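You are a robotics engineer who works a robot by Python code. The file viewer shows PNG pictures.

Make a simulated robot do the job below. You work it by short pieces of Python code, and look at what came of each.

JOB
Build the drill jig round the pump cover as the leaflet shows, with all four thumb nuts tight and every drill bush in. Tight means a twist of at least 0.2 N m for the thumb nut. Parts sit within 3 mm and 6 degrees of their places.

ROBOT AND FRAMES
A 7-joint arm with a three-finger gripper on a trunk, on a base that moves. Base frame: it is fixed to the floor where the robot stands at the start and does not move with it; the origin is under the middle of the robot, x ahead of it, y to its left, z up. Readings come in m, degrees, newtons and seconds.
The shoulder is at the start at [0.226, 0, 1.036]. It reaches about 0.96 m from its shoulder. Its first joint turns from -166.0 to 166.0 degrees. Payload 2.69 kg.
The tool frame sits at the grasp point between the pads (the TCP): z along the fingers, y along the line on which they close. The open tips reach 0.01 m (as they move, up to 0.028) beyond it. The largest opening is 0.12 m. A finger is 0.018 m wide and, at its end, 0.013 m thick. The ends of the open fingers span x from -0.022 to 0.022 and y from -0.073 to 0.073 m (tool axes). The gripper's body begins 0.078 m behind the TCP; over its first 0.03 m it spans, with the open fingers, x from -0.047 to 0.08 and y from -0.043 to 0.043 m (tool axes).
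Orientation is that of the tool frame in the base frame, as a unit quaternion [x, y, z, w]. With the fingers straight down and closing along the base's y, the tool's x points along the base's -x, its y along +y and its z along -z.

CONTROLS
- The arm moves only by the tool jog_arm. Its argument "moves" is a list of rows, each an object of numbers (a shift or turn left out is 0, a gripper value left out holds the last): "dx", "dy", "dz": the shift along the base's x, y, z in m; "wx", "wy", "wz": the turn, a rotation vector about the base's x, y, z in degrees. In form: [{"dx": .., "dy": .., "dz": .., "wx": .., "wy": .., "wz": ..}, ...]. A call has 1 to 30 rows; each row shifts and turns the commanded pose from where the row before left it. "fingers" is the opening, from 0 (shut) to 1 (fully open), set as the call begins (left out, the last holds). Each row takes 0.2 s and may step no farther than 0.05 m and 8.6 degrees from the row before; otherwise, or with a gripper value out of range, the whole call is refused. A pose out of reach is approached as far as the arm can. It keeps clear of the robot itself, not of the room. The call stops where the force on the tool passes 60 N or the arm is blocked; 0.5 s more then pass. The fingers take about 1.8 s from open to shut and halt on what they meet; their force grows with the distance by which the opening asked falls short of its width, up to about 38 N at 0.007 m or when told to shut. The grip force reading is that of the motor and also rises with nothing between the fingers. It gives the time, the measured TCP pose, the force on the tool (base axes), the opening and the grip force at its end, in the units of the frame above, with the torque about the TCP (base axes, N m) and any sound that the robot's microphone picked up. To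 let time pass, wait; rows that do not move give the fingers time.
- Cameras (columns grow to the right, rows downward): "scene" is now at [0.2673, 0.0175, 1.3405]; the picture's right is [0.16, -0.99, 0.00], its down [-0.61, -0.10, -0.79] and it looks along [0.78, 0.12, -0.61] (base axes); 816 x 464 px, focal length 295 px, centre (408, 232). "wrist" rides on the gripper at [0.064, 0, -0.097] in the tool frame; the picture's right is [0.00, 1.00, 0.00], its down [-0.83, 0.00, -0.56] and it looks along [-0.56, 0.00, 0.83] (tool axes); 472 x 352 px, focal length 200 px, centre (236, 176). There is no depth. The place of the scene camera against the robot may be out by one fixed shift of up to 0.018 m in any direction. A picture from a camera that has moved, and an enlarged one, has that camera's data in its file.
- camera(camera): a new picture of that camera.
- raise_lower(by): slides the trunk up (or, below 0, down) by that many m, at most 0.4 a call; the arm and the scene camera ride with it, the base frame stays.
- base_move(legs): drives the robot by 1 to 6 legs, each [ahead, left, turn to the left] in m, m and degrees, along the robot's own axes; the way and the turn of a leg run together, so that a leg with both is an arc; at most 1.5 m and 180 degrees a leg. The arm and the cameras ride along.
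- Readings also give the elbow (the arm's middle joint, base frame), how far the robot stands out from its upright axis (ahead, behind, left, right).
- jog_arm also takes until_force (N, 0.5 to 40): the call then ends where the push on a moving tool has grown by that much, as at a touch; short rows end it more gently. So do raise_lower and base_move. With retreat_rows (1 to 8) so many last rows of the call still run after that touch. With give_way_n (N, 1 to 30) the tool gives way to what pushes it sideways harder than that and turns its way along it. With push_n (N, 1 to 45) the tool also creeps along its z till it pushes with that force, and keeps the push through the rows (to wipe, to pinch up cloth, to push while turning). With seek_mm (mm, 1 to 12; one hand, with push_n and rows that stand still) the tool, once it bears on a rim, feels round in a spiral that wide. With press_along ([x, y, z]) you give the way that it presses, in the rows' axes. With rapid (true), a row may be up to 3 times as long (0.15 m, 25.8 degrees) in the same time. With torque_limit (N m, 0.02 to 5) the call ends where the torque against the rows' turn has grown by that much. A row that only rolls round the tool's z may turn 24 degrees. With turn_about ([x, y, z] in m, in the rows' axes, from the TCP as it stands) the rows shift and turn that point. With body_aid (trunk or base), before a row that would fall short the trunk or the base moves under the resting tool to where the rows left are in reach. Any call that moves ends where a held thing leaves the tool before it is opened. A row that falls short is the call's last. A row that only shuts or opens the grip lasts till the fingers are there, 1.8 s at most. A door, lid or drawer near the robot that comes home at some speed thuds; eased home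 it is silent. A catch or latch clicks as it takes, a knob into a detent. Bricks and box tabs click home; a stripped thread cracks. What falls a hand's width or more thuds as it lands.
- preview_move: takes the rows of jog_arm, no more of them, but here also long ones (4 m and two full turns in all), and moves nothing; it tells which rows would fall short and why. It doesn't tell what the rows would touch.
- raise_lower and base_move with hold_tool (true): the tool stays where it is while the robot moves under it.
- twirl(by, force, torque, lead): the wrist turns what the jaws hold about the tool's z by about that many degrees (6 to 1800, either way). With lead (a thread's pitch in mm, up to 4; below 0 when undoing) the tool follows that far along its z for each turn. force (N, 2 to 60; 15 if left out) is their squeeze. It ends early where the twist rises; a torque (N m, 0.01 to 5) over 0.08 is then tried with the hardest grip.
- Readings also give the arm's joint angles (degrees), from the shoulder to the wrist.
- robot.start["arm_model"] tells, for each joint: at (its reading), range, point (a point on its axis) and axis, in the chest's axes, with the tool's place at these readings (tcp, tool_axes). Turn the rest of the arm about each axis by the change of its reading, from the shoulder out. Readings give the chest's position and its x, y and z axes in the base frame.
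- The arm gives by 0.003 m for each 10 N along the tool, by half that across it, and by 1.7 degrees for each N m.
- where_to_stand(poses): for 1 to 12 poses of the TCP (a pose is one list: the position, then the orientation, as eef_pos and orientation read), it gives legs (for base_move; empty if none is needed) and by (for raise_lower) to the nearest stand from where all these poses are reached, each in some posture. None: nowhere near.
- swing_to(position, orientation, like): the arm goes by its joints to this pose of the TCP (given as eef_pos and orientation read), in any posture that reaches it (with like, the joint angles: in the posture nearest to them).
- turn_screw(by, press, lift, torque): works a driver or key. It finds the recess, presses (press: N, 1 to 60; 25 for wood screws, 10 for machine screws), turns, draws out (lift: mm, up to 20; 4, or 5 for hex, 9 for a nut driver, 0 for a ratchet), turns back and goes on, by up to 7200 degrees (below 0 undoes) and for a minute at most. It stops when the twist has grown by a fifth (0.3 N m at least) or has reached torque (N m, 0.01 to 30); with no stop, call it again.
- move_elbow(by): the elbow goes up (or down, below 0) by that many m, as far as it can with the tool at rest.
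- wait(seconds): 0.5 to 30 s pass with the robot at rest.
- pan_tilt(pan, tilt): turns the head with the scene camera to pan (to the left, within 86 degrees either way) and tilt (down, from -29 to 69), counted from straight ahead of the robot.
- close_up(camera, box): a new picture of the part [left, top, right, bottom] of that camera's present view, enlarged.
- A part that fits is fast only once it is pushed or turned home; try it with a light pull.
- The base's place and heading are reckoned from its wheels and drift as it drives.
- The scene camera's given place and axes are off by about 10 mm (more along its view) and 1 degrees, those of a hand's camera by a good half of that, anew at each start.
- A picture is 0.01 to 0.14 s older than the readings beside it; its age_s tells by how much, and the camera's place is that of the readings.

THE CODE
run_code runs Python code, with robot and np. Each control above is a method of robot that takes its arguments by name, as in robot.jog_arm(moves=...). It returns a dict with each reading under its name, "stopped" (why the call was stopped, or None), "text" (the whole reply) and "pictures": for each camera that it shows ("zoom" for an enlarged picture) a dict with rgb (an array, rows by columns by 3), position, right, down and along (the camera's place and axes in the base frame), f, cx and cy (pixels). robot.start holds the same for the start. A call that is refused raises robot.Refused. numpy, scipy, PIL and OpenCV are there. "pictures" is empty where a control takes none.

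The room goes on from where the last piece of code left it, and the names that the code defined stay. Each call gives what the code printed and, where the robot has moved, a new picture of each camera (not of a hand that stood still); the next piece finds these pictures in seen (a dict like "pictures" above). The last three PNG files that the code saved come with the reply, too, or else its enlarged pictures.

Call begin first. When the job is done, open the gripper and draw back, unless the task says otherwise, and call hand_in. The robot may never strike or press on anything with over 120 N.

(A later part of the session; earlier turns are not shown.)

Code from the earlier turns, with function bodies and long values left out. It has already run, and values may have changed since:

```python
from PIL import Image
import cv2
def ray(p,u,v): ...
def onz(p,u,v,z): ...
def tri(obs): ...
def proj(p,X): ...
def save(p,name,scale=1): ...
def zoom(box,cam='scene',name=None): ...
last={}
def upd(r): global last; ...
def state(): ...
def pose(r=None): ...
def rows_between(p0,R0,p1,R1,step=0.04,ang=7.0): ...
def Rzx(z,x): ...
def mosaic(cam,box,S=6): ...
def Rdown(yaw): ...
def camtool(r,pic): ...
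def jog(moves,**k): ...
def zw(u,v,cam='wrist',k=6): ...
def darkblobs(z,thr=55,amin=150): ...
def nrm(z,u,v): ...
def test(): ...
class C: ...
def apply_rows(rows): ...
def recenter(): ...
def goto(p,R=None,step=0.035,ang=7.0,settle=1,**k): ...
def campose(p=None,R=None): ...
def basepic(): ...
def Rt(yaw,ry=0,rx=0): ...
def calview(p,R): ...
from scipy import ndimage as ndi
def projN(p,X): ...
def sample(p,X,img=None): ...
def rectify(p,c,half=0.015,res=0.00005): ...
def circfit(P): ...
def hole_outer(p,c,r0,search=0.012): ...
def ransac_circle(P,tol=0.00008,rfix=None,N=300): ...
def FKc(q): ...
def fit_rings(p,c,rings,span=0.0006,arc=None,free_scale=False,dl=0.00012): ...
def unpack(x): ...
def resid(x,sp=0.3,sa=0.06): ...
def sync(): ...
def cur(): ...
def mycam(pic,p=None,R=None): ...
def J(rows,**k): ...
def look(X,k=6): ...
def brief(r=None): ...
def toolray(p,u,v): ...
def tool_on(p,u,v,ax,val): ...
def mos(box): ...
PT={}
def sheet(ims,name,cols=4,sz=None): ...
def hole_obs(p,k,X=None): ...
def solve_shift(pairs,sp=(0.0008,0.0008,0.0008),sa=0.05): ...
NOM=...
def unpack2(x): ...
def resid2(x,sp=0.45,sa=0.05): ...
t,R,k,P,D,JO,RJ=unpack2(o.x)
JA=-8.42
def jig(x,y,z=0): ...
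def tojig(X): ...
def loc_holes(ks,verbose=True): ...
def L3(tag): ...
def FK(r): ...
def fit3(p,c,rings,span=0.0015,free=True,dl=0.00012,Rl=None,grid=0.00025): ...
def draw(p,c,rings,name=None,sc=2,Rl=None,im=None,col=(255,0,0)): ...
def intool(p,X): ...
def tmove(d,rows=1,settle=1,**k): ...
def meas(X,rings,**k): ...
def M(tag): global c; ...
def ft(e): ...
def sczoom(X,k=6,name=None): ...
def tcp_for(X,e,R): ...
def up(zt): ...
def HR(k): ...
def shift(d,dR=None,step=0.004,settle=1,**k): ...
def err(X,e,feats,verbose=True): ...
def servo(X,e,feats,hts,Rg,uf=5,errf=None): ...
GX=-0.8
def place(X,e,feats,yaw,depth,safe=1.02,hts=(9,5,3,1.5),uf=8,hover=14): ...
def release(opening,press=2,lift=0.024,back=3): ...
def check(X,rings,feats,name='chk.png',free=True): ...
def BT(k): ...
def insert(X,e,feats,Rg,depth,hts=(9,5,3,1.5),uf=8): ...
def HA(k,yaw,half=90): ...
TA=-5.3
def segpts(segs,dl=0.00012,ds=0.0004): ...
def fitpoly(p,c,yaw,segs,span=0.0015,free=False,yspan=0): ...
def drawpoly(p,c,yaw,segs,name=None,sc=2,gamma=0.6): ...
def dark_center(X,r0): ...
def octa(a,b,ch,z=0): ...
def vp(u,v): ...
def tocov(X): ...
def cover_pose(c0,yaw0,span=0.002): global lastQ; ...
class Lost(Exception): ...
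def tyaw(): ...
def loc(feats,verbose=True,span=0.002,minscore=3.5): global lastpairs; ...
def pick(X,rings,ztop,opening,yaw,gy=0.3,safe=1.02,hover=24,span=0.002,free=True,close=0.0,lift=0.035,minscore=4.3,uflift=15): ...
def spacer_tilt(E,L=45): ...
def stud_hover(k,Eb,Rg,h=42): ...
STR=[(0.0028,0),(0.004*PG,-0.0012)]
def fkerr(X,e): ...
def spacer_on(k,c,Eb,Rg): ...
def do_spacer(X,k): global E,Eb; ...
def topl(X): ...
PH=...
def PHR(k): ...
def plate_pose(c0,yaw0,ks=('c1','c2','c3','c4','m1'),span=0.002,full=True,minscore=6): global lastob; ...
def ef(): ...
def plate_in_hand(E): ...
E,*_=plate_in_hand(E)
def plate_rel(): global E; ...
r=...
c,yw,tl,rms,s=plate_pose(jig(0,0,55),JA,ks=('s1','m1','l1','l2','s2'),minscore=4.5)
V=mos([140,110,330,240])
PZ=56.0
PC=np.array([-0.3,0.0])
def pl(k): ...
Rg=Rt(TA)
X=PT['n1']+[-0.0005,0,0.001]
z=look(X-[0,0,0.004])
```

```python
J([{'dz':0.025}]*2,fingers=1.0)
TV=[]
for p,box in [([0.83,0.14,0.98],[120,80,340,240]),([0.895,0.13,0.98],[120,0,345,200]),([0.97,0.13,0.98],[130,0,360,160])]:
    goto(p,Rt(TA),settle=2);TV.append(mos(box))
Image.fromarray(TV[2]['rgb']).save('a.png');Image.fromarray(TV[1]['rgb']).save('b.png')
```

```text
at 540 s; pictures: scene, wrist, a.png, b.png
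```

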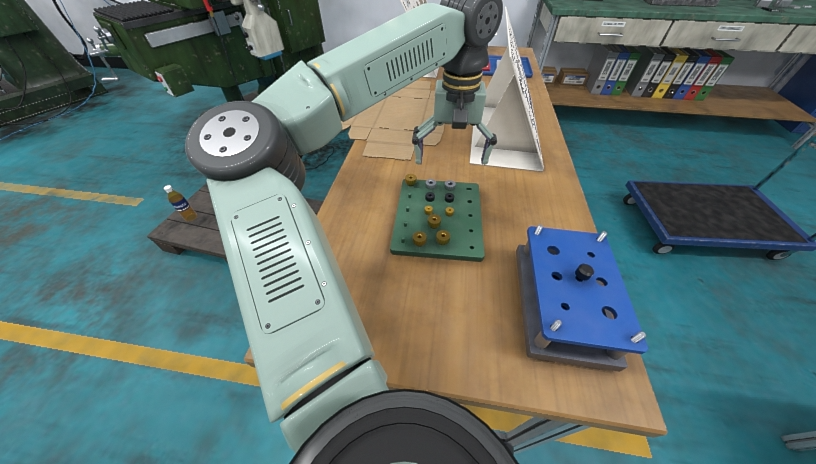

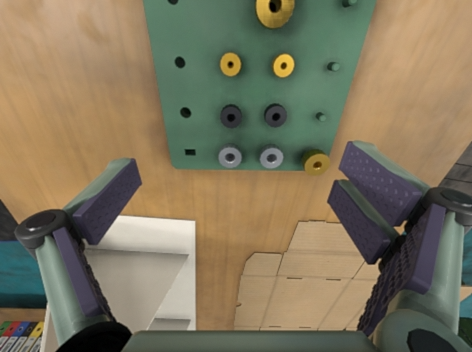

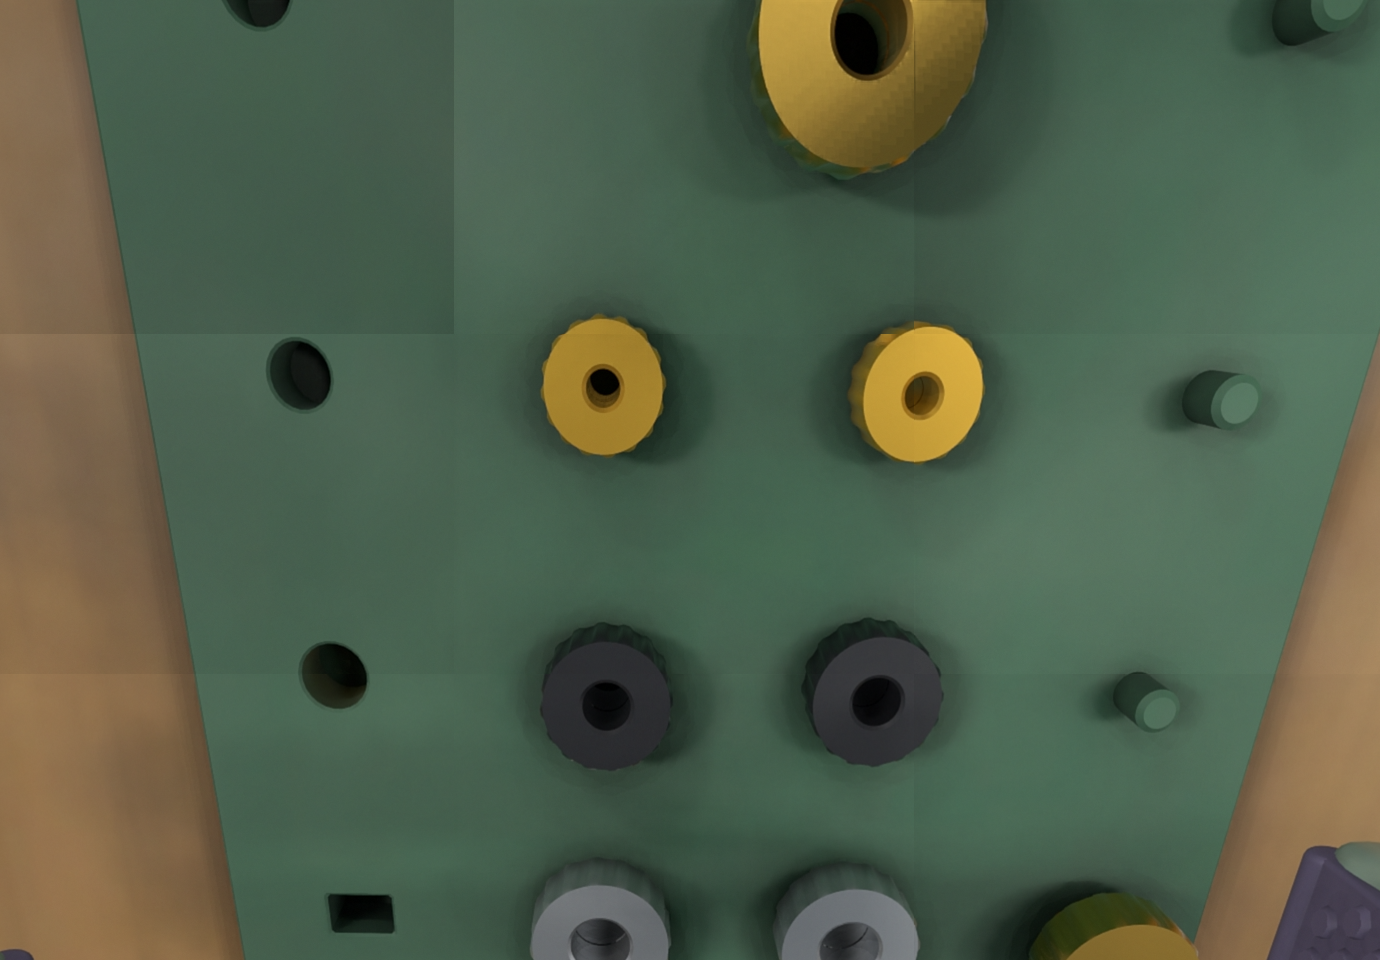

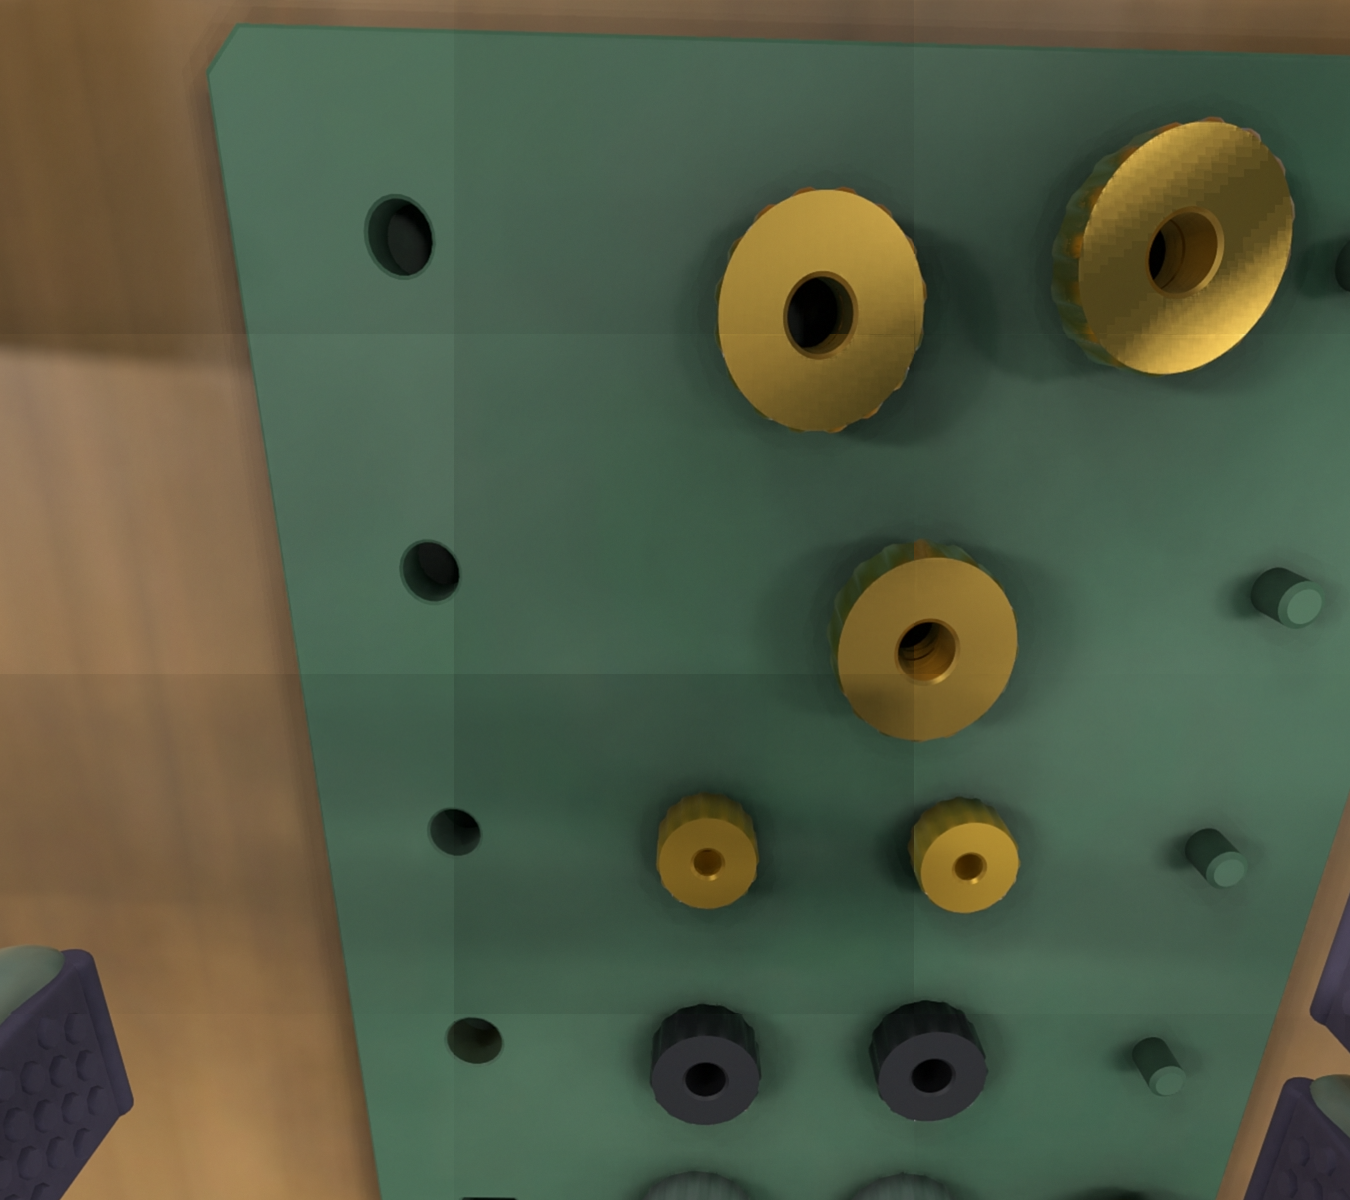

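```python
TV[2]=mos([150,30,345,180])
TZ=0.8655
u_=np.array([np.cos(np.radians(-5.37)),np.sin(np.radians(-5.37)),0]);rp0=np.array([0.9563,0.0798,TZ])
TH={k_:(rp0-u_*0.045*i,[(r_,0),(r_-0.0005,-0.0005)]) for k_,i,r_ in(('b1',3,0.00505),('b2',2,0.00505),('b3',1,0.00505),('rp',0,0.00604))}
def inside(p,X,m=70):
    u,v=projN(p,X);h_,w_=p['rgb'].shape[:2];return m<u<w_-m and m<v<h_-m
for i,T in enumerate(TV):
    pairs=[]
    for k_,(X,rg) in TH.items():
        if inside(T,X,45): c,s=fit3(T,X,rg,free=False,span=0.002,grid=0.0003);pairs.append((T,c,X))
    dp,dR,e_=solve_shift(pairs);print(len(pairs),dp*1000,dR.as_rotvec(degrees=True),e_);TV[i]=mycam(T,T['tp']+dp,dR*T['tR'])
def profile(p,c,rmax,r0=0.0015):
    img=cv2.GaussianBlur(255*(np.asarray(p['rgb']).astype(np.float32)/255)**0.6,(0,0),0.7)
    th=np.linspace(0,2*np.pi,120,endpoint=False);U=np.c_[np.cos(th),np.sin(th),0*th];rr=np.arange(r0,rmax,0.00002)
    v=sample(p,c+U[:,None,:]*rr[None,:,None],img);g=np.sqrt(np.linalg.norm(ndi.gaussian_filter1d(v,2,axis=1,order=1),axis=2)).mean(0)
    pk=[j for j in range(5,len(rr)-5) if g[j]==g[max(0,j-8):j+9].max()];pk=sorted(pk,key=lambda j:-g[j])[:4]
    return sorted([(round(rr[j]*1000,2),float(round(g[j],2))) for j in pk])
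init={'n1':(PT['n1'],13.6),'n2':(PT['n2'],13.6),'n3':(PT['n3'],13.6),'y1':(PT['y1'],8.6),'y2':(PT['y2'],8.6),'k1':(PT['k1'],10.6),'k2':(PT['k2'],10.6),
 'g1':(onz(TV[2],(230-150)*6,(157-30)*6,0.8775),12.6),'g2':(onz(TV[2],(272-150)*6,(158-30)*6,0.8775),12.6),'n4':(onz(TV[2],(317-150)*6,(164-30)*6,0.8865),13.6)}
TP={}
for k_,(X,r_) in init.items():
    ob=[];rs=[]
    for T in TV:
        if not inside(T,X,75): continue
        best=None
        for rr_ in (r_-0.6,r_,r_+0.5):
            c,s,ks=fit_rings(T,X,[(rr_*1e-3,0)],span=0.0012,free_scale=True)
            if best is None or s>best[1]: best=(c,s,ks*rr_)
        ob.append((T,*projN(T,best[0])));rs.append(round(best[2],2))
    if len(ob)>1: x,e_=tri(ob)
    else: x,e_=onz(*ob[0],X[2]),0
    TP[k_]=x;print(k_,np.round(x*1000,2),'h',round((x[2]-TZ)*1000,2),np.array(e_)*1000,rs,profile(ob[-1][0],x,0.0155))
```

```text
4 [-0.6087  0.1435 -2.2172] [0.0048 0.017  0.0111] 0.07105647306953465
4 [-0.2981  0.2277 -1.4273] [0.0044 0.0085 0.0339] 0.10270436642386792
2 [-0.0036  0.8112 -0.969 ] [0.0071 0.004  0.0178] 0.23414154385484276
n1 [835.2  150.04 886.5 ] h 21.0 [0. 0.] [np.float64(13.58), np.float64(13.56)] [(np.float64(2.7), 1.0399999618530273), (np.float64(4.32), 2.5199999809265137), (np.float64(4.96), 2.1500000953674316), (np.float64(13.52), 2.309999942779541)]
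n2 [831.76 197.02 886.38] h 20.88 [0.1 0.1] [np.float64(13.55), np.float64(13.58)] [(np.float64(2.56), 0.6700000166893005), (np.float64(4.32), 1.9700000286102295), (np.float64(5.02), 1.409999966621399), (np.float64(13.54), 2.3399999141693115)]
n3 [879.94 165.44 886.33] h 20.83 [0. 0.] [np.float64(13.55), np.float64(13.54)] [(np.float64(2.02), 0.8500000238418579), (np.float64(4.34), 1.9500000476837158), (np.float64(5.0), 1.3700000047683716), (np.float64(13.54), 1.8300000429153442)]
y1 [915.87 129.83 877.39] h 11.89 [0. 0. 0.] [np.float64(8.59), np.float64(8.57), np.float64(8.55)] [(np.float64(1.68), 0.9100000262260437), (np.float64(2.44), 2.5199999809265137), (np.float64(3.08), 1.590000033378601), (np.float64(8.56), 2.25)]
y2 [920.25 175.68 877.31] h 11.81 [0.1 0.  0. ] [np.float64(8.59), np.float64(8.56), np.float64(8.55)] [(np.float64(2.46), 1.9800000190734863), (np.float64(3.08), 2.119999885559082), (np.float64(8.54), 2.549999952316284), (np.float64(10.46), 0.5799999833106995)]
k1 [961.62 126.27 877.3 ] h 11.8 [0. 0. 0.] [np.float64(10.58), np.float64(10.54), np.float64(10.55)] [(np.float64(2.82), 0.6299999952316284), (np.float64(3.94), 1.559999942779541), (np.float64(4.58), 0.8500000238418579), (np.float64(10.52), 1.1699999570846558)]
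k2 [964.26 170.65 877.28] h 11.78 [0. 0. 0.] [np.float64(10.58), np.float64(10.56), np.float64(10.56)] [(np.float64(3.92), 1.5700000524520874), (np.float64(4.58), 1.2200000286102295), (np.float64(10.54), 1.3899999856948853), (np.float64(13.8), 0.550000011920929)]
g1 [1005.52  121.27  877.5 ] h 12.0 0 [np.float64(12.58)] [(np.float64(1.74), 0.5299999713897705), (np.float64(5.24), 1.2300000190734863), (np.float64(6.08), 1.4800000190734863), (np.float64(12.58), 1.5299999713897705)]
g2 [1009.9   167.13  877.5 ] h 12.0 0 [np.float64(12.55)] [(np.float64(1.6), 0.5299999713897705), (np.float64(5.22), 1.159999966621399), (np.float64(6.06), 1.3300000429153442), (np.float64(12.56), 1.7100000381469727)]
n4 [1017.17  215.13  886.5 ] h 21.0 0 [np.float64(13.5)] [(np.float64(3.0), 0.5099999904632568), (np.float64(4.18), 1.1200000047683716), (np.float64(4.96), 1.4199999570846558), (np.float64(13.5), 1.2799999713897705)]
at 540 s; pictures: 1166_zoom.png, 1167_zoom.png, 1168_zoom.png
```

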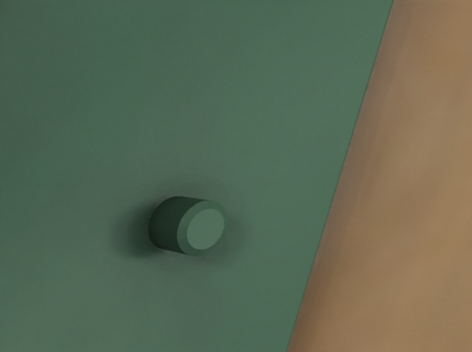

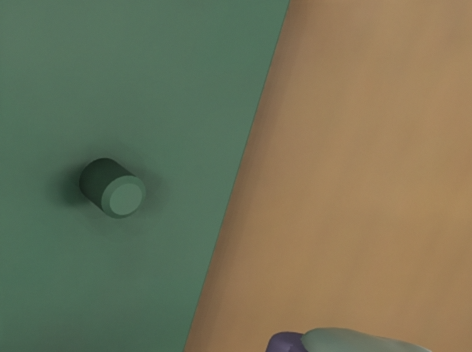

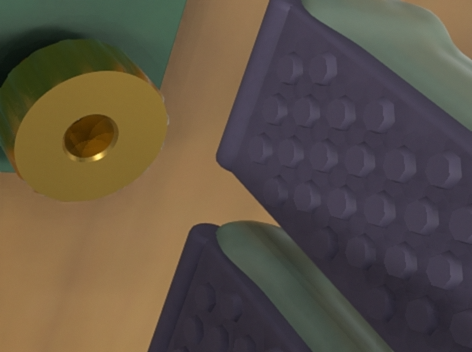

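```python
NR=[(0.01355,0),(0.00498,0),(0.00437,-0.0006)]
GX=-0.3
E=pick(TP['n3']+[0,0,0.001],NR,14,38,TA,gy=0.0,safe=0.98,hover=26,lift=0.045,minscore=3.8)
_=sczoom(ft([0,0,25]),name='c.png')
```

```text
pick err [-0.76 -0.35 23.61] score 4.9 X [880.4 165.6 887.9]
   pick err [ 0.45 -0.82 16.1 ] score 5.3 X [880.3 165.  888.1]
   pick err [ 0.65 -1.01  8.31] score 5.6 X [880.1 165.1 888.1]
   pick err [ 0.57 -0.11  0.09] score 6.2 X [880.4 165.1 888.1]
closed t=547.0 fk=[880.2 164.8 902.1] rd=[881.1 165.5 901.5] ypr=[-5.5  -0.08 -0.24] F=[-0.12, 0.4, 0.32] M=[0.01, 0.02, -0.03] gap=0.0268 gf=37.8 stop=None
t=548.2 fk=[880.6 164.4 913.8] rd=[881.2 164.9 912.4] ypr=[-5.41 -0.14 -0.16] F=[0.5, 0.3, 0.1] M=[0.01, -0.03, 0.0] gap=0.0268 gf=37.9 stop=None
t=549.1 fk=[880.6 164.9 946.4] rd=[880.5 163.4 945.3] ypr=[-5.37 -0.12 -0.16] F=[0.2, 0.5, 0.4] M=[0.03, 0.01, -0.01] gap=0.0268 gf=37.8 stop=None
in hand [ 0.2269  0.1982 13.9408] 5.49109411239624
at 549 s; pictures: scene, wrist, inhand.png, c.png
```

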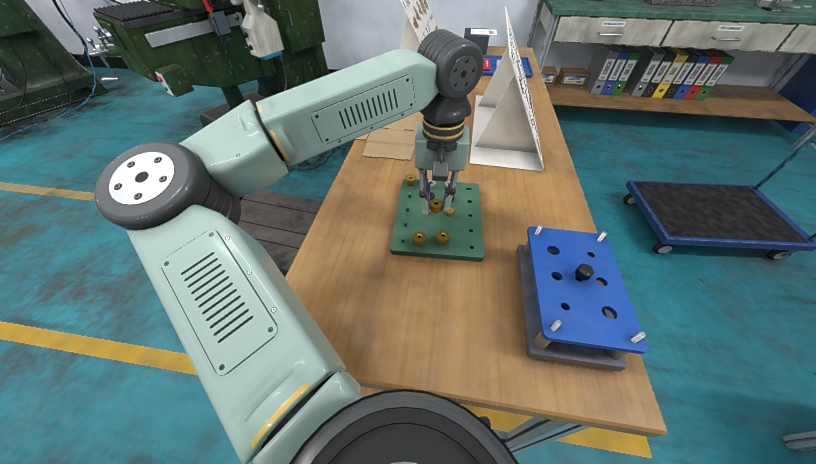

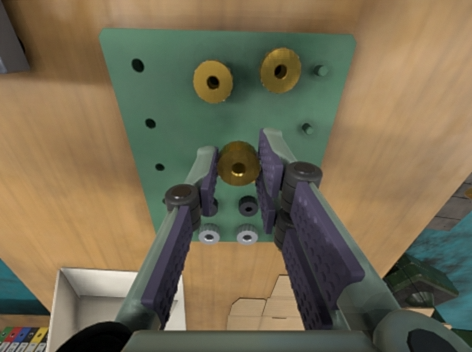

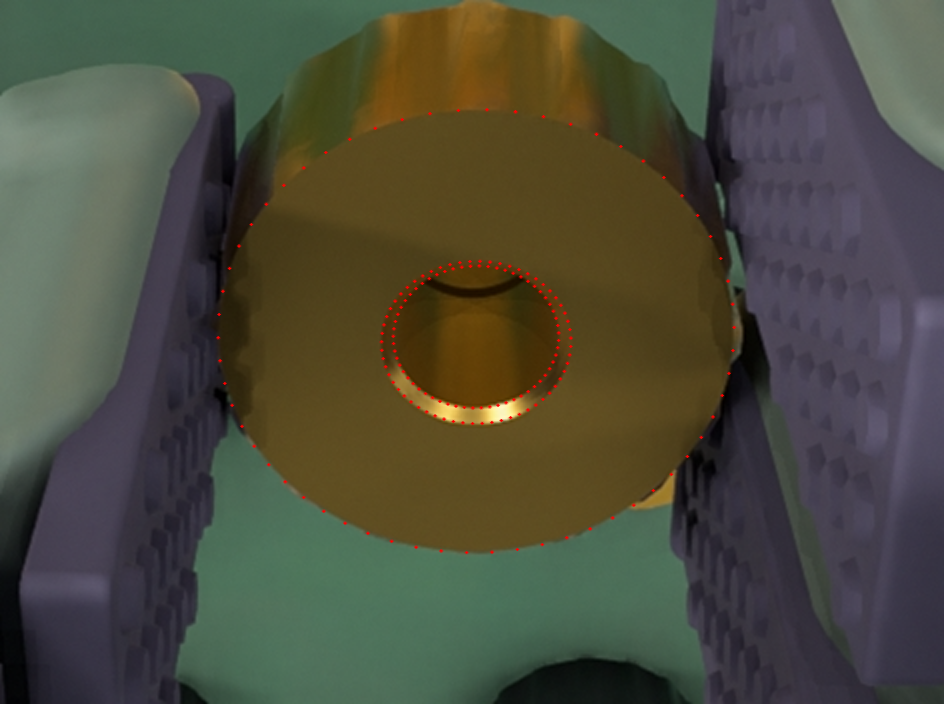

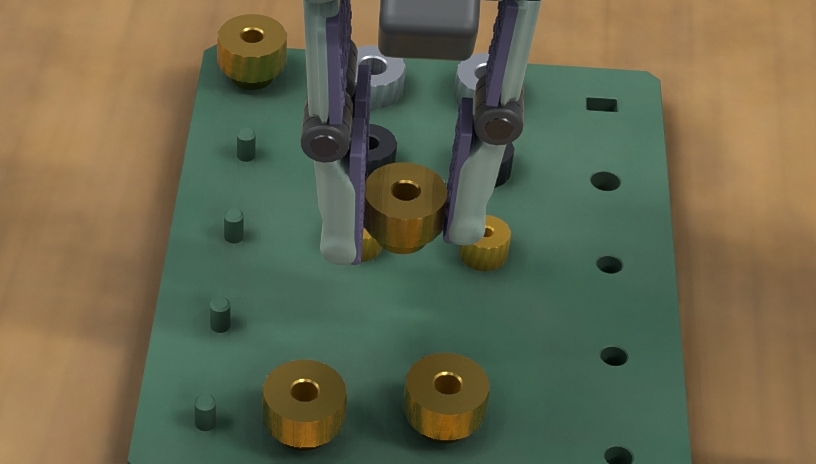

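```python
def visible(X,rad=0.011,half=None):
    b=basepic();u,v=projN(b,X);m=rad*200/((np.array(X)-b['position'])@b['along'])*1.25
    if not(m<u<472-m and m*0.9<v<300): return False
    g=last['finger_gap']*1000
    lo=215-g*0.85-m;hi=262+g*0.95+m
    if v+m>122 and lo-max(0,v+m-150)*0.55<u<hi+max(0,v+m-130)*0.6: return False
    # knob
    kn=jig(0,0,PZ+24);ku,kv=projN(b,kn);km=0.012*200/max((kn-b['position'])@b['along'],0.02)*1.3
    if (kn-b['position'])@b['along']>0.02 and np.hypot(u-ku,v-kv)<km+m*0.8: return False
    return True
FILLED={}
def pfeats(exclude=()):
    F=[]
    for k in('s1','s2','m1','m2','l1','l2'):
        if k in exclude: continue
        f=FILLED.get(k,(pl(k),PHR(k)))
        if visible(f[0],f[1][0][0]): F.append(f)
    return F
SJ={k:jig(NOM[k][0]-0.3,NOM[k][1],74) for k in 'ABCD'}
Eb=E+[0,0,21];Rg=Rt(JA+90)
up(1.04)
goto(np.r_[tcp_for(SJ['D'],Eb,Rg)[:2],1.04],Rg,settle=0)
goto(tcp_for(SJ['D']+[0,0,0.042],Eb,Rg),Rg,settle=2);print(brief(),last['joint angles'])
F=pfeats();print([np.round(tojig(f[0])) for f in F])
p,R=loc(F);z=mycam(look(SJ['D']),p,R);c,s=fit3(z,SJ['D'],STR,free=False);print('stud',tojig(c),s);_=draw(z,c,STR,'stud.png')
robot.pan_tilt(pan=-35,tilt=48)
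```

```text
t=553.9 fk=[ 800.9   -9.  1029.3] rd=[ 801.3   -8.3 1029.7] ypr=[81.66 -0.27  0.1 ] F=[-0.09, 0.06, -1.14] M=[0.02, 0.04, -0.02] gap=0.0268 gf=37.5 stop=None [-27.5, 114.4, 72.3, 106.3, 61.3, 98.9, 14.0]
[array([ 52., -30.,  56.]), array([-52.,  30.,  56.]), array([ -0., -33.,  56.]), array([-0., 33., 56.]), array([-52., -30.,  56.]), array([52., 30., 56.])]
   loc [-0.24 -0.68  0.57] [-0.03  0.   -0.07] rms 0.09 [7.4, 6.5, 7.3, 6.4, 7.2, 6.2]
stud [88.0788 51.4969 74.    ] 4.738037109375
at 555 s; pictures: scene, wrist, stud.png
```

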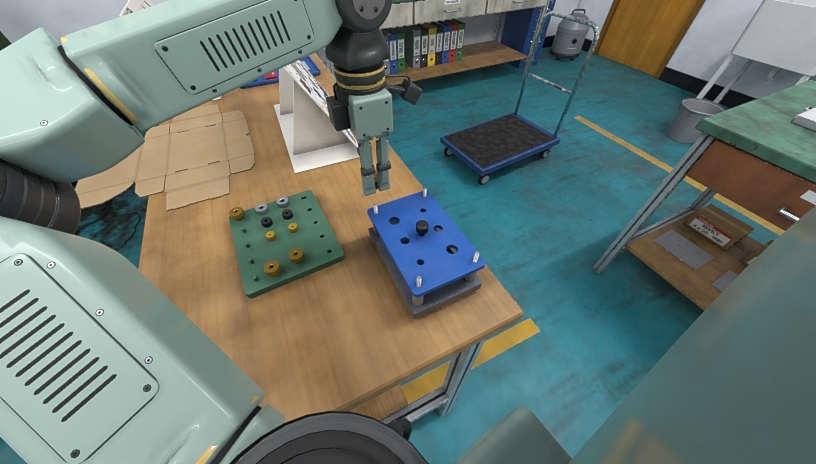

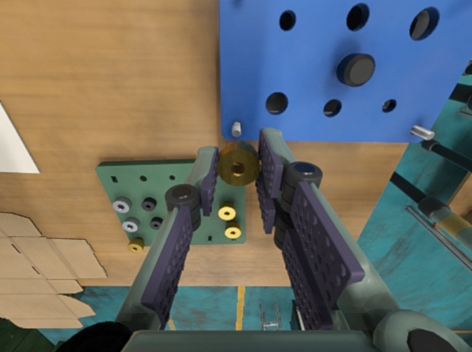

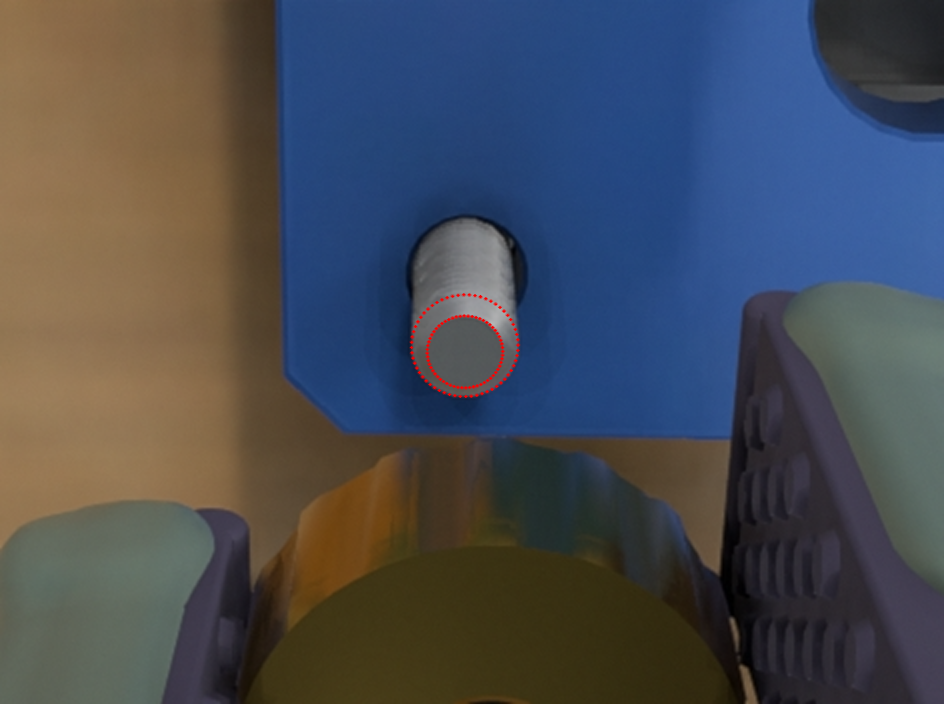

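```python
def perr(X,e,verbose=True):
    F=pfeats()
    if len(F)>3:
        F=sorted(F,key=lambda f:np.linalg.norm(f[0]-X))[:3]
    return err(X,e,F,verbose)
XS=c.copy()
d=servo(None,Eb,None,[22,12,6,2.5],Rg,errf=lambda:perr(XS,Eb))
r=J([{'dz':-0.001}]*22,until_force=4);print(r['text'][-200:]);print(brief());state();d,_=perr(XS,Eb)
z,c,e2,s=meas(ft(E),NR);print('in hand',e2,s);_=draw(z,c,NR,'inhand.png')
_=sczoom(SJ['D'],name='c.png')
```

```text
loc [-0.14 -0.46  0.67] [-0.01 -0.   -0.08] rms 0.16 [6.2, 7.6, 6.3]
   part-target (mm) [-0.57  0.09 40.82] ypr [81.58 -0.25  0.09]
   loc [ 0.27 -0.28 -0.12] [0.   0.01 0.05] rms 0.1 [7.3, 6.7, 6.6]
   part-target (mm) [-0.4   0.06 21.18] ypr [81.55 -0.28  0.03]
   loc [-0.31 -0.23  0.13] [-0.    0.01 -0.04] rms 0.11 [7.7, 6.7, 6.5]
   part-target (mm) [ 0.08 -0.39 12.04] ypr [81.5   0.43 -0.24]
   loc [-0.12 -0.73  0.26] [-0.    0.01 -0.01] rms 0.08 [7.8, 6.6, 6.6]
   part-target (mm) [ 0.12 -0.31  6.18] ypr [81.53  0.16  0.26]
   loc [-0.02 -0.52  0.08] [-0.    0.01 -0.01] rms 0.07 [7.7, 6.9, 6.9]
   part-target (mm) [ 0.3  -0.39  2.03] ypr [81.53  0.17  0.26]
 [0.0, 0.0001, 1.0]]
head pan, tilt: [-35.0, 48.1]
stopped in row 17: the force on the tool changed by as much as was asked; the commanded pose now lies on the row's line, as far along as the tool got
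t=563.3 fk=[801.9  -8.9 975.9] rd=[802.4  -9.2 975.1] ypr=[81.7   0.06  0.13] F=[0.1, 0.7, 1.2] M=[-0.01, 0.0, 0.0] gap=0.0272 gf=37.7 stop=stopped in row 17: the force on the tool changed by as much as was asked; the commanded pose now lies on the row's line, as far along as the tool got
   loc [-0.19 -0.13  0.  ] [ 0.    0.01 -0.03] rms 0.17 [6.6, 6.9]
   part-target (mm) [ -0.07   0.17 -13.3 ] ypr [81.67 -0.03  0.16]
in hand [ 0.2325  0.2757 13.941 ] 5.366866111755371
at 564 s; pictures: scene, wrist, inhand.png, c.png
```

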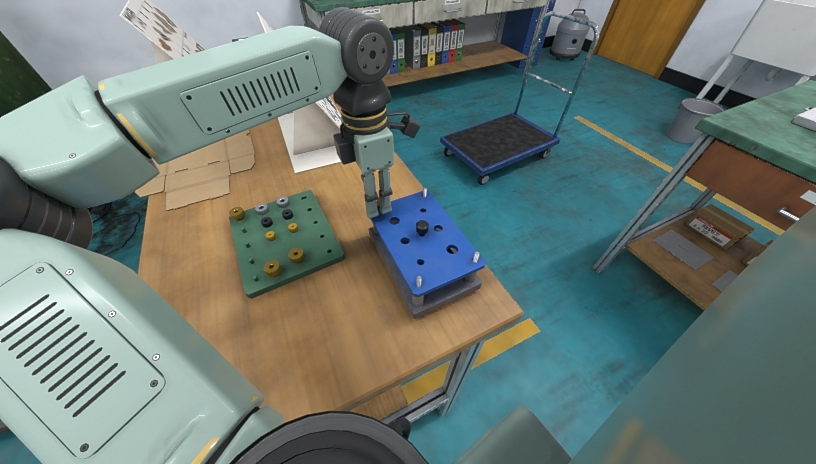

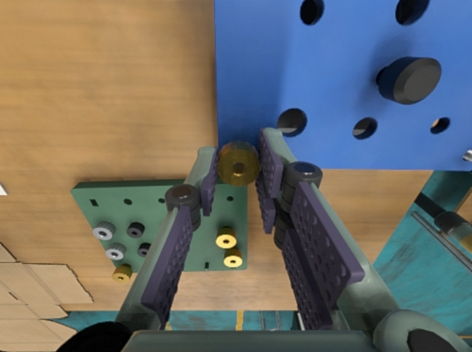

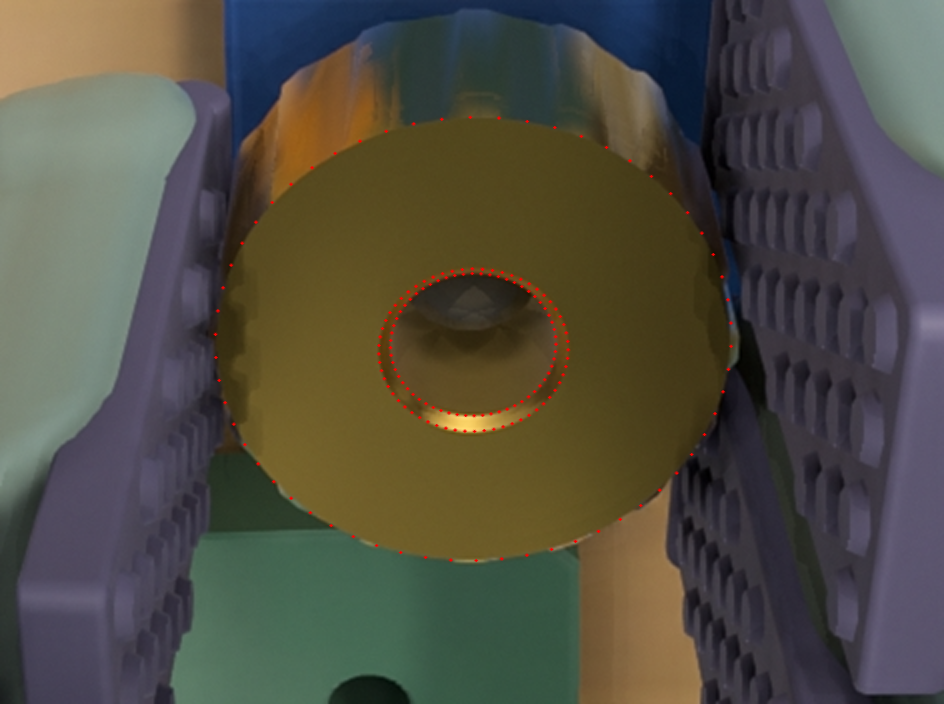

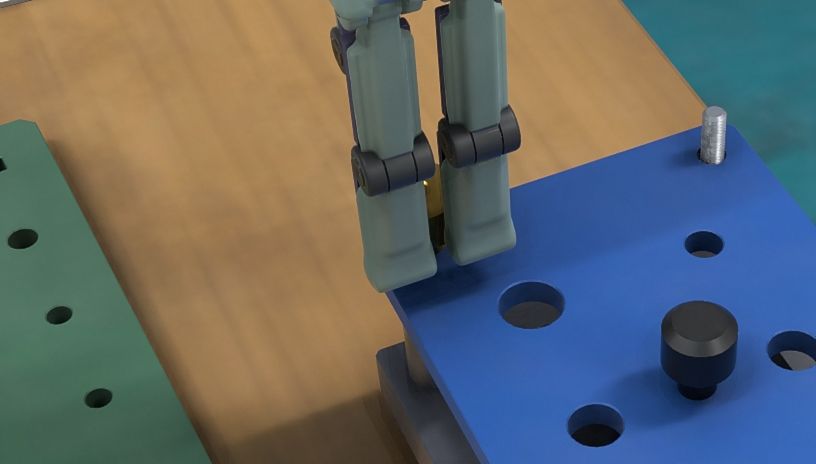

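```python
J([{'dz':-0.0015},{},{}]);print(brief())
for i in range(3):
    r=J([{'wz':-8,'dz':-0.00003}]*6+[{}]*2,torque_limit=0.25);print(brief(),r['joint angles'][6])
    if r['stopped']: break
print(r['text'])
def nut_state(XS):
    F=pfeats()
    if F:
        if len(F)>3: F=sorted(F,key=lambda f:np.linalg.norm(f[0]-XS))[:3]
        p,R=loc(F,False)
    else: p,R=cur()
    tz=(p[2]-JO[2])*1000
    X=np.r_[XS[:2],JO[2]+min(max(NZ[0],77),83)*1e-3];z=mycam(look(X),p,R);c,s=fit3(z,X,NR,span=0.002);NZ[0]=tojig(c)[2]
    print('nut top',np.round(tojig(c),2),'gap to plate',round(NZ[0]-77,2),'score',round(s,1),'in tool',np.round(intool(z,c),2),'tcp-stud',np.round((p-XS)[:2]*1000,2),'nf',len(F));draw(z,c,NR,'nut.png')
    return c,p,intool(z,c)
NZ=[81.5]
_=nut_state(XS)
```

```text
t=564.5 fk=[801.5  -9.1 975.9] rd=[802.4  -9.2 975.1] ypr=[81.7  -0.03  0.15] F=[2.28, 2.78, 2.6] M=[-0.02, 0.0, -0.03] gap=0.0272 gf=37.9 stop=None
t=566.2 fk=[801.7  -8.9 975.4] rd=[802.3  -9.5 974.9] ypr=[33.95 -0.02  0.21] F=[1.18, -0.06, 2.54] M=[0.02, 0.05, 0.05] gap=0.0272 gf=37.9 stop=None 57.8
t=567.9 fk=[800.9  -9.7 975.8] rd=[802.   -9.6 974.7] ypr=[-14.55   0.01   0.18] F=[0.53, 0.09, 3.41] M=[0.0, -0.01, 0.05] gap=0.0272 gf=38.6 stop=None 106.2
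t=569.6 fk=[801.2  -9.8 975.2] rd=[801.4  -9.  974.6] ypr=[-62.6   -0.1    0.22] F=[0.33, 0.22, 3.32] M=[-0.01, 0.0, 0.0] gap=0.0272 gf=38.0 stop=None 153.3
t: 569.6
eef_pos: [0.8014, -0.009, 0.9746]
orientation: [0.519, 0.855, 0.001, 0.001]
force: [0.0, 0.5, 2.9]
mean force: [0.33, 0.22, 3.32]
moment: [-0.01, 0.0, 0.0]
finger_gap: 0.0272
grip_force: 38.0
joint angles: [-25.5, 102.3, 71.6, 111.4, 71.7, 102.1, 153.3]
elbow: [0.7616, 0.3404, 1.1233]
joints allow a turn about the tool's z of: [20.0, -330.0]
trunk travel left (down, up): [-0.612, 0.001]
robot x, y, heading: [0.2076, 0.2124, 0.7]
stands out: [0.648, 0.306, 0.306, 0.306]
chest position: [0.3343, 0.216, 1.0373]
chest axes: [[1.0, 0.0092, 0.0002], [-0.0092, 1.0, -0.0001], [-0.0002, 0.0001, 1.0]]
head pan, tilt: [-35.0, 48.1]
nut top [88.03 51.47 81.23] gap to plate 4.23 score 5.8 in tool [ 0.17  0.31 14.03] tcp-stud [-0.3  -0.31] nf 2
at 570 s; pictures: scene, wrist, nut.png
```

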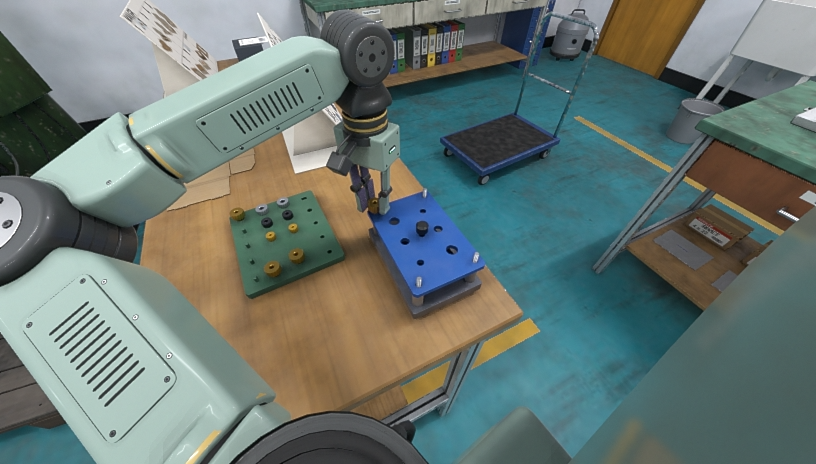

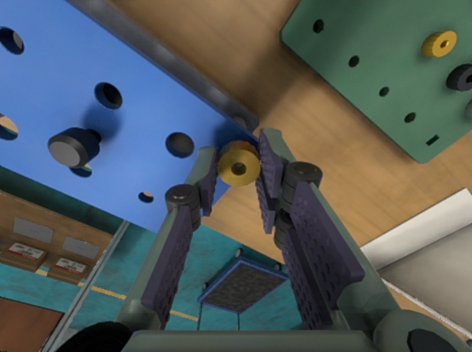

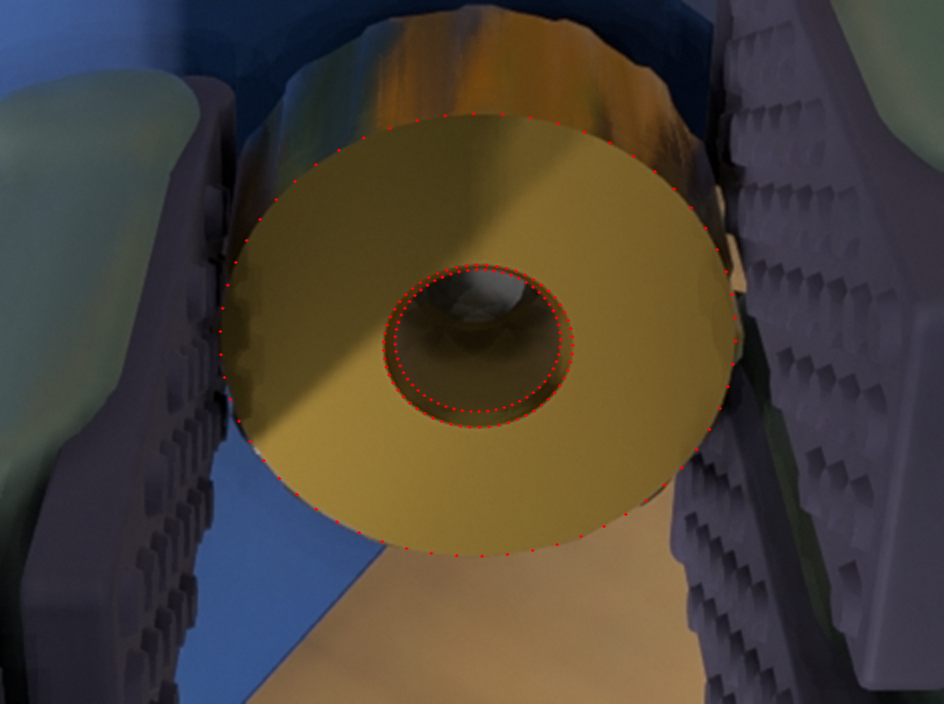

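```python
J([{'dz':0.0008},{},{}]);print(brief())
r=upd(robot.twirl(by=720,force=15,torque=0.35,lead=1.25));sync();print(r['text'])
_=nut_state(XS)
```

```text
t=570.3 fk=[801.3  -9.2 974.7] rd=[801.5  -9.1 974.6] ypr=[-62.51   0.11   0.15] F=[-1.99, 1.75, 0.73] M=[0.01, -0.01, 0.02] gap=0.0272 gf=38.0 stop=None
t: 615.2
eef_pos: [0.8015, -0.009, 0.9743]
orientation: [0.521, 0.854, -0.001, -0.001]
force: [-0.4, 0.1, 0.0]
mean force: [0.05, 0.08, 0.02]
moment: [0.01, 0.0, 0.0]
finger_gap: 0.0412
grip_force: 0.0
joint angles: [-23.5, 96.6, 67.9, 111.4, 75.1, 107.7, 151.9]
elbow: [0.7725, 0.3333, 1.0916]
trunk travel left (down, up): [-0.614, -0.001]
robot x, y, heading: [0.2076, 0.2124, 0.7]
stands out: [0.653, 0.306, 0.306, 0.306]
chest position: [0.3344, 0.2159, 1.0372]
chest axes: [[1.0, 0.0092, 0.0], [-0.0092, 1.0, 0.0], [0.0, 0.0, 1.0]]
head pan, tilt: [-35.0, 48.1]
fingers rolled: 720.0
strokes: 5
nut top [87.87 51.12 78.07] gap to plate 1.07 score 6.4 in tool [ 0.09  0.28 16.34] tcp-stud [-0.45 -0.52] nf 1
at 615 s; pictures: scene, wrist, nut.png
```

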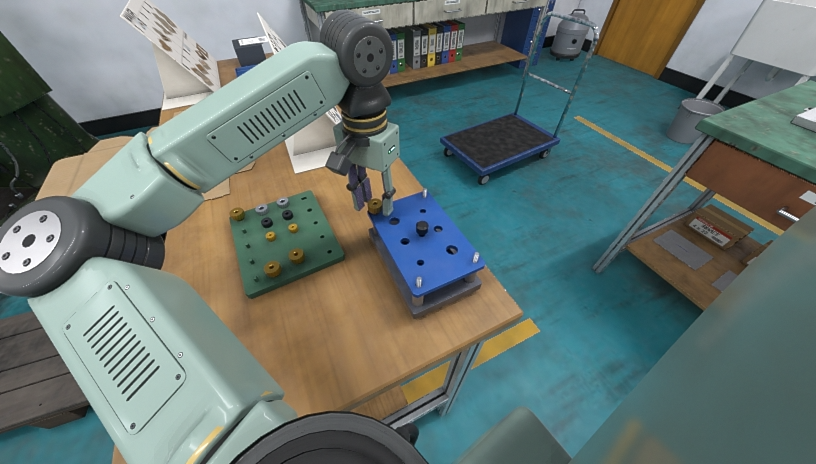

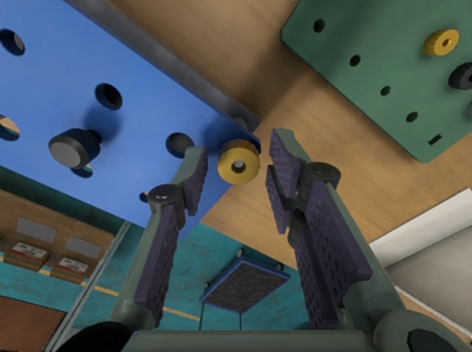

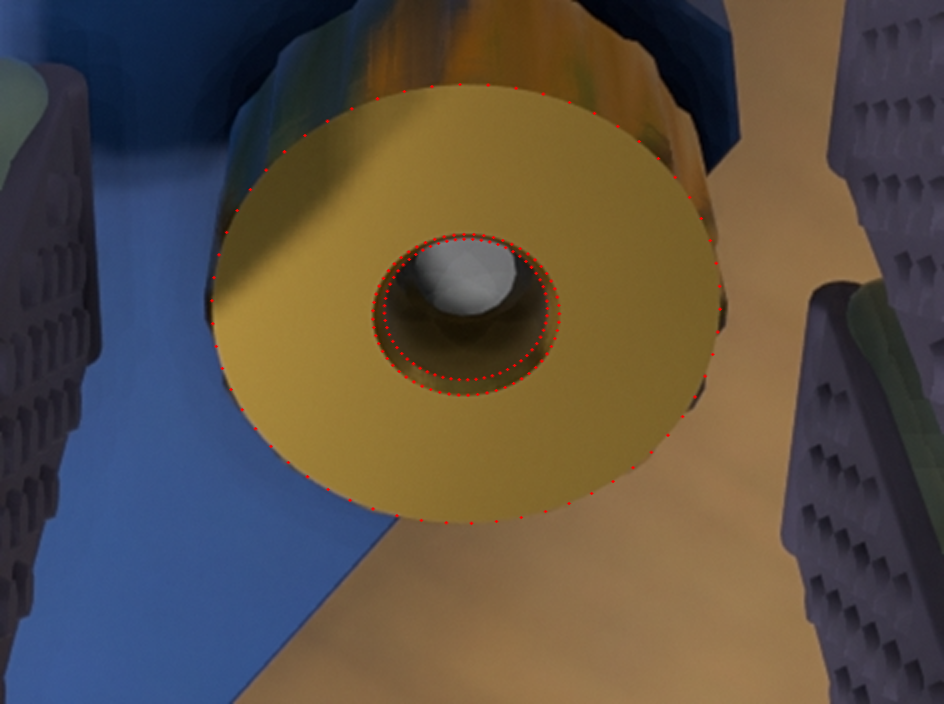

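```python
shift([0.0002,0.0002,-0.002])
r=upd(robot.twirl(by=600,force=15,torque=0.35,lead=1.25));sync();print(r['text'])
_=nut_state(XS)
_=sczoom(SJ['D'],name='c.png')
```

```text
t: 660.5
eef_pos: [0.8025, -0.0105, 0.9748]
orientation: [-0.474, 0.881, 0.001, 0.001]
force: [-0.1, 1.1, 1.0]
mean force: [-0.04, 0.17, -0.06]
moment: [0.01, 0.01, 0.0]
finger_gap: 0.0412
grip_force: 0.0
joint angles: [-27.6, 109.8, 76.5, 111.2, 66.7, 94.9, 36.9]
elbow: [0.7464, 0.3465, 1.1664]
trunk travel left (down, up): [-0.615, -0.002]
robot x, y, heading: [0.2075, 0.2124, 0.7]
stands out: [0.64, 0.306, 0.306, 0.309]
chest position: [0.3351, 0.2162, 1.0375]
chest axes: [[1.0, 0.0092, 0.0], [-0.0092, 1.0, 0.0], [0.0, 0.0, 1.0]]
head pan, tilt: [-35.0, 48.1]
fingers rolled: 600.0
strokes: 5
nut top [87.55 51.98 75.97] gap to plate -1.03 score 5.7 in tool [-0.61  0.33 18.71] tcp-stud [-0.54 -0.19] nf 1
at 661 s; pictures: scene, wrist, nut.png, c.png
```

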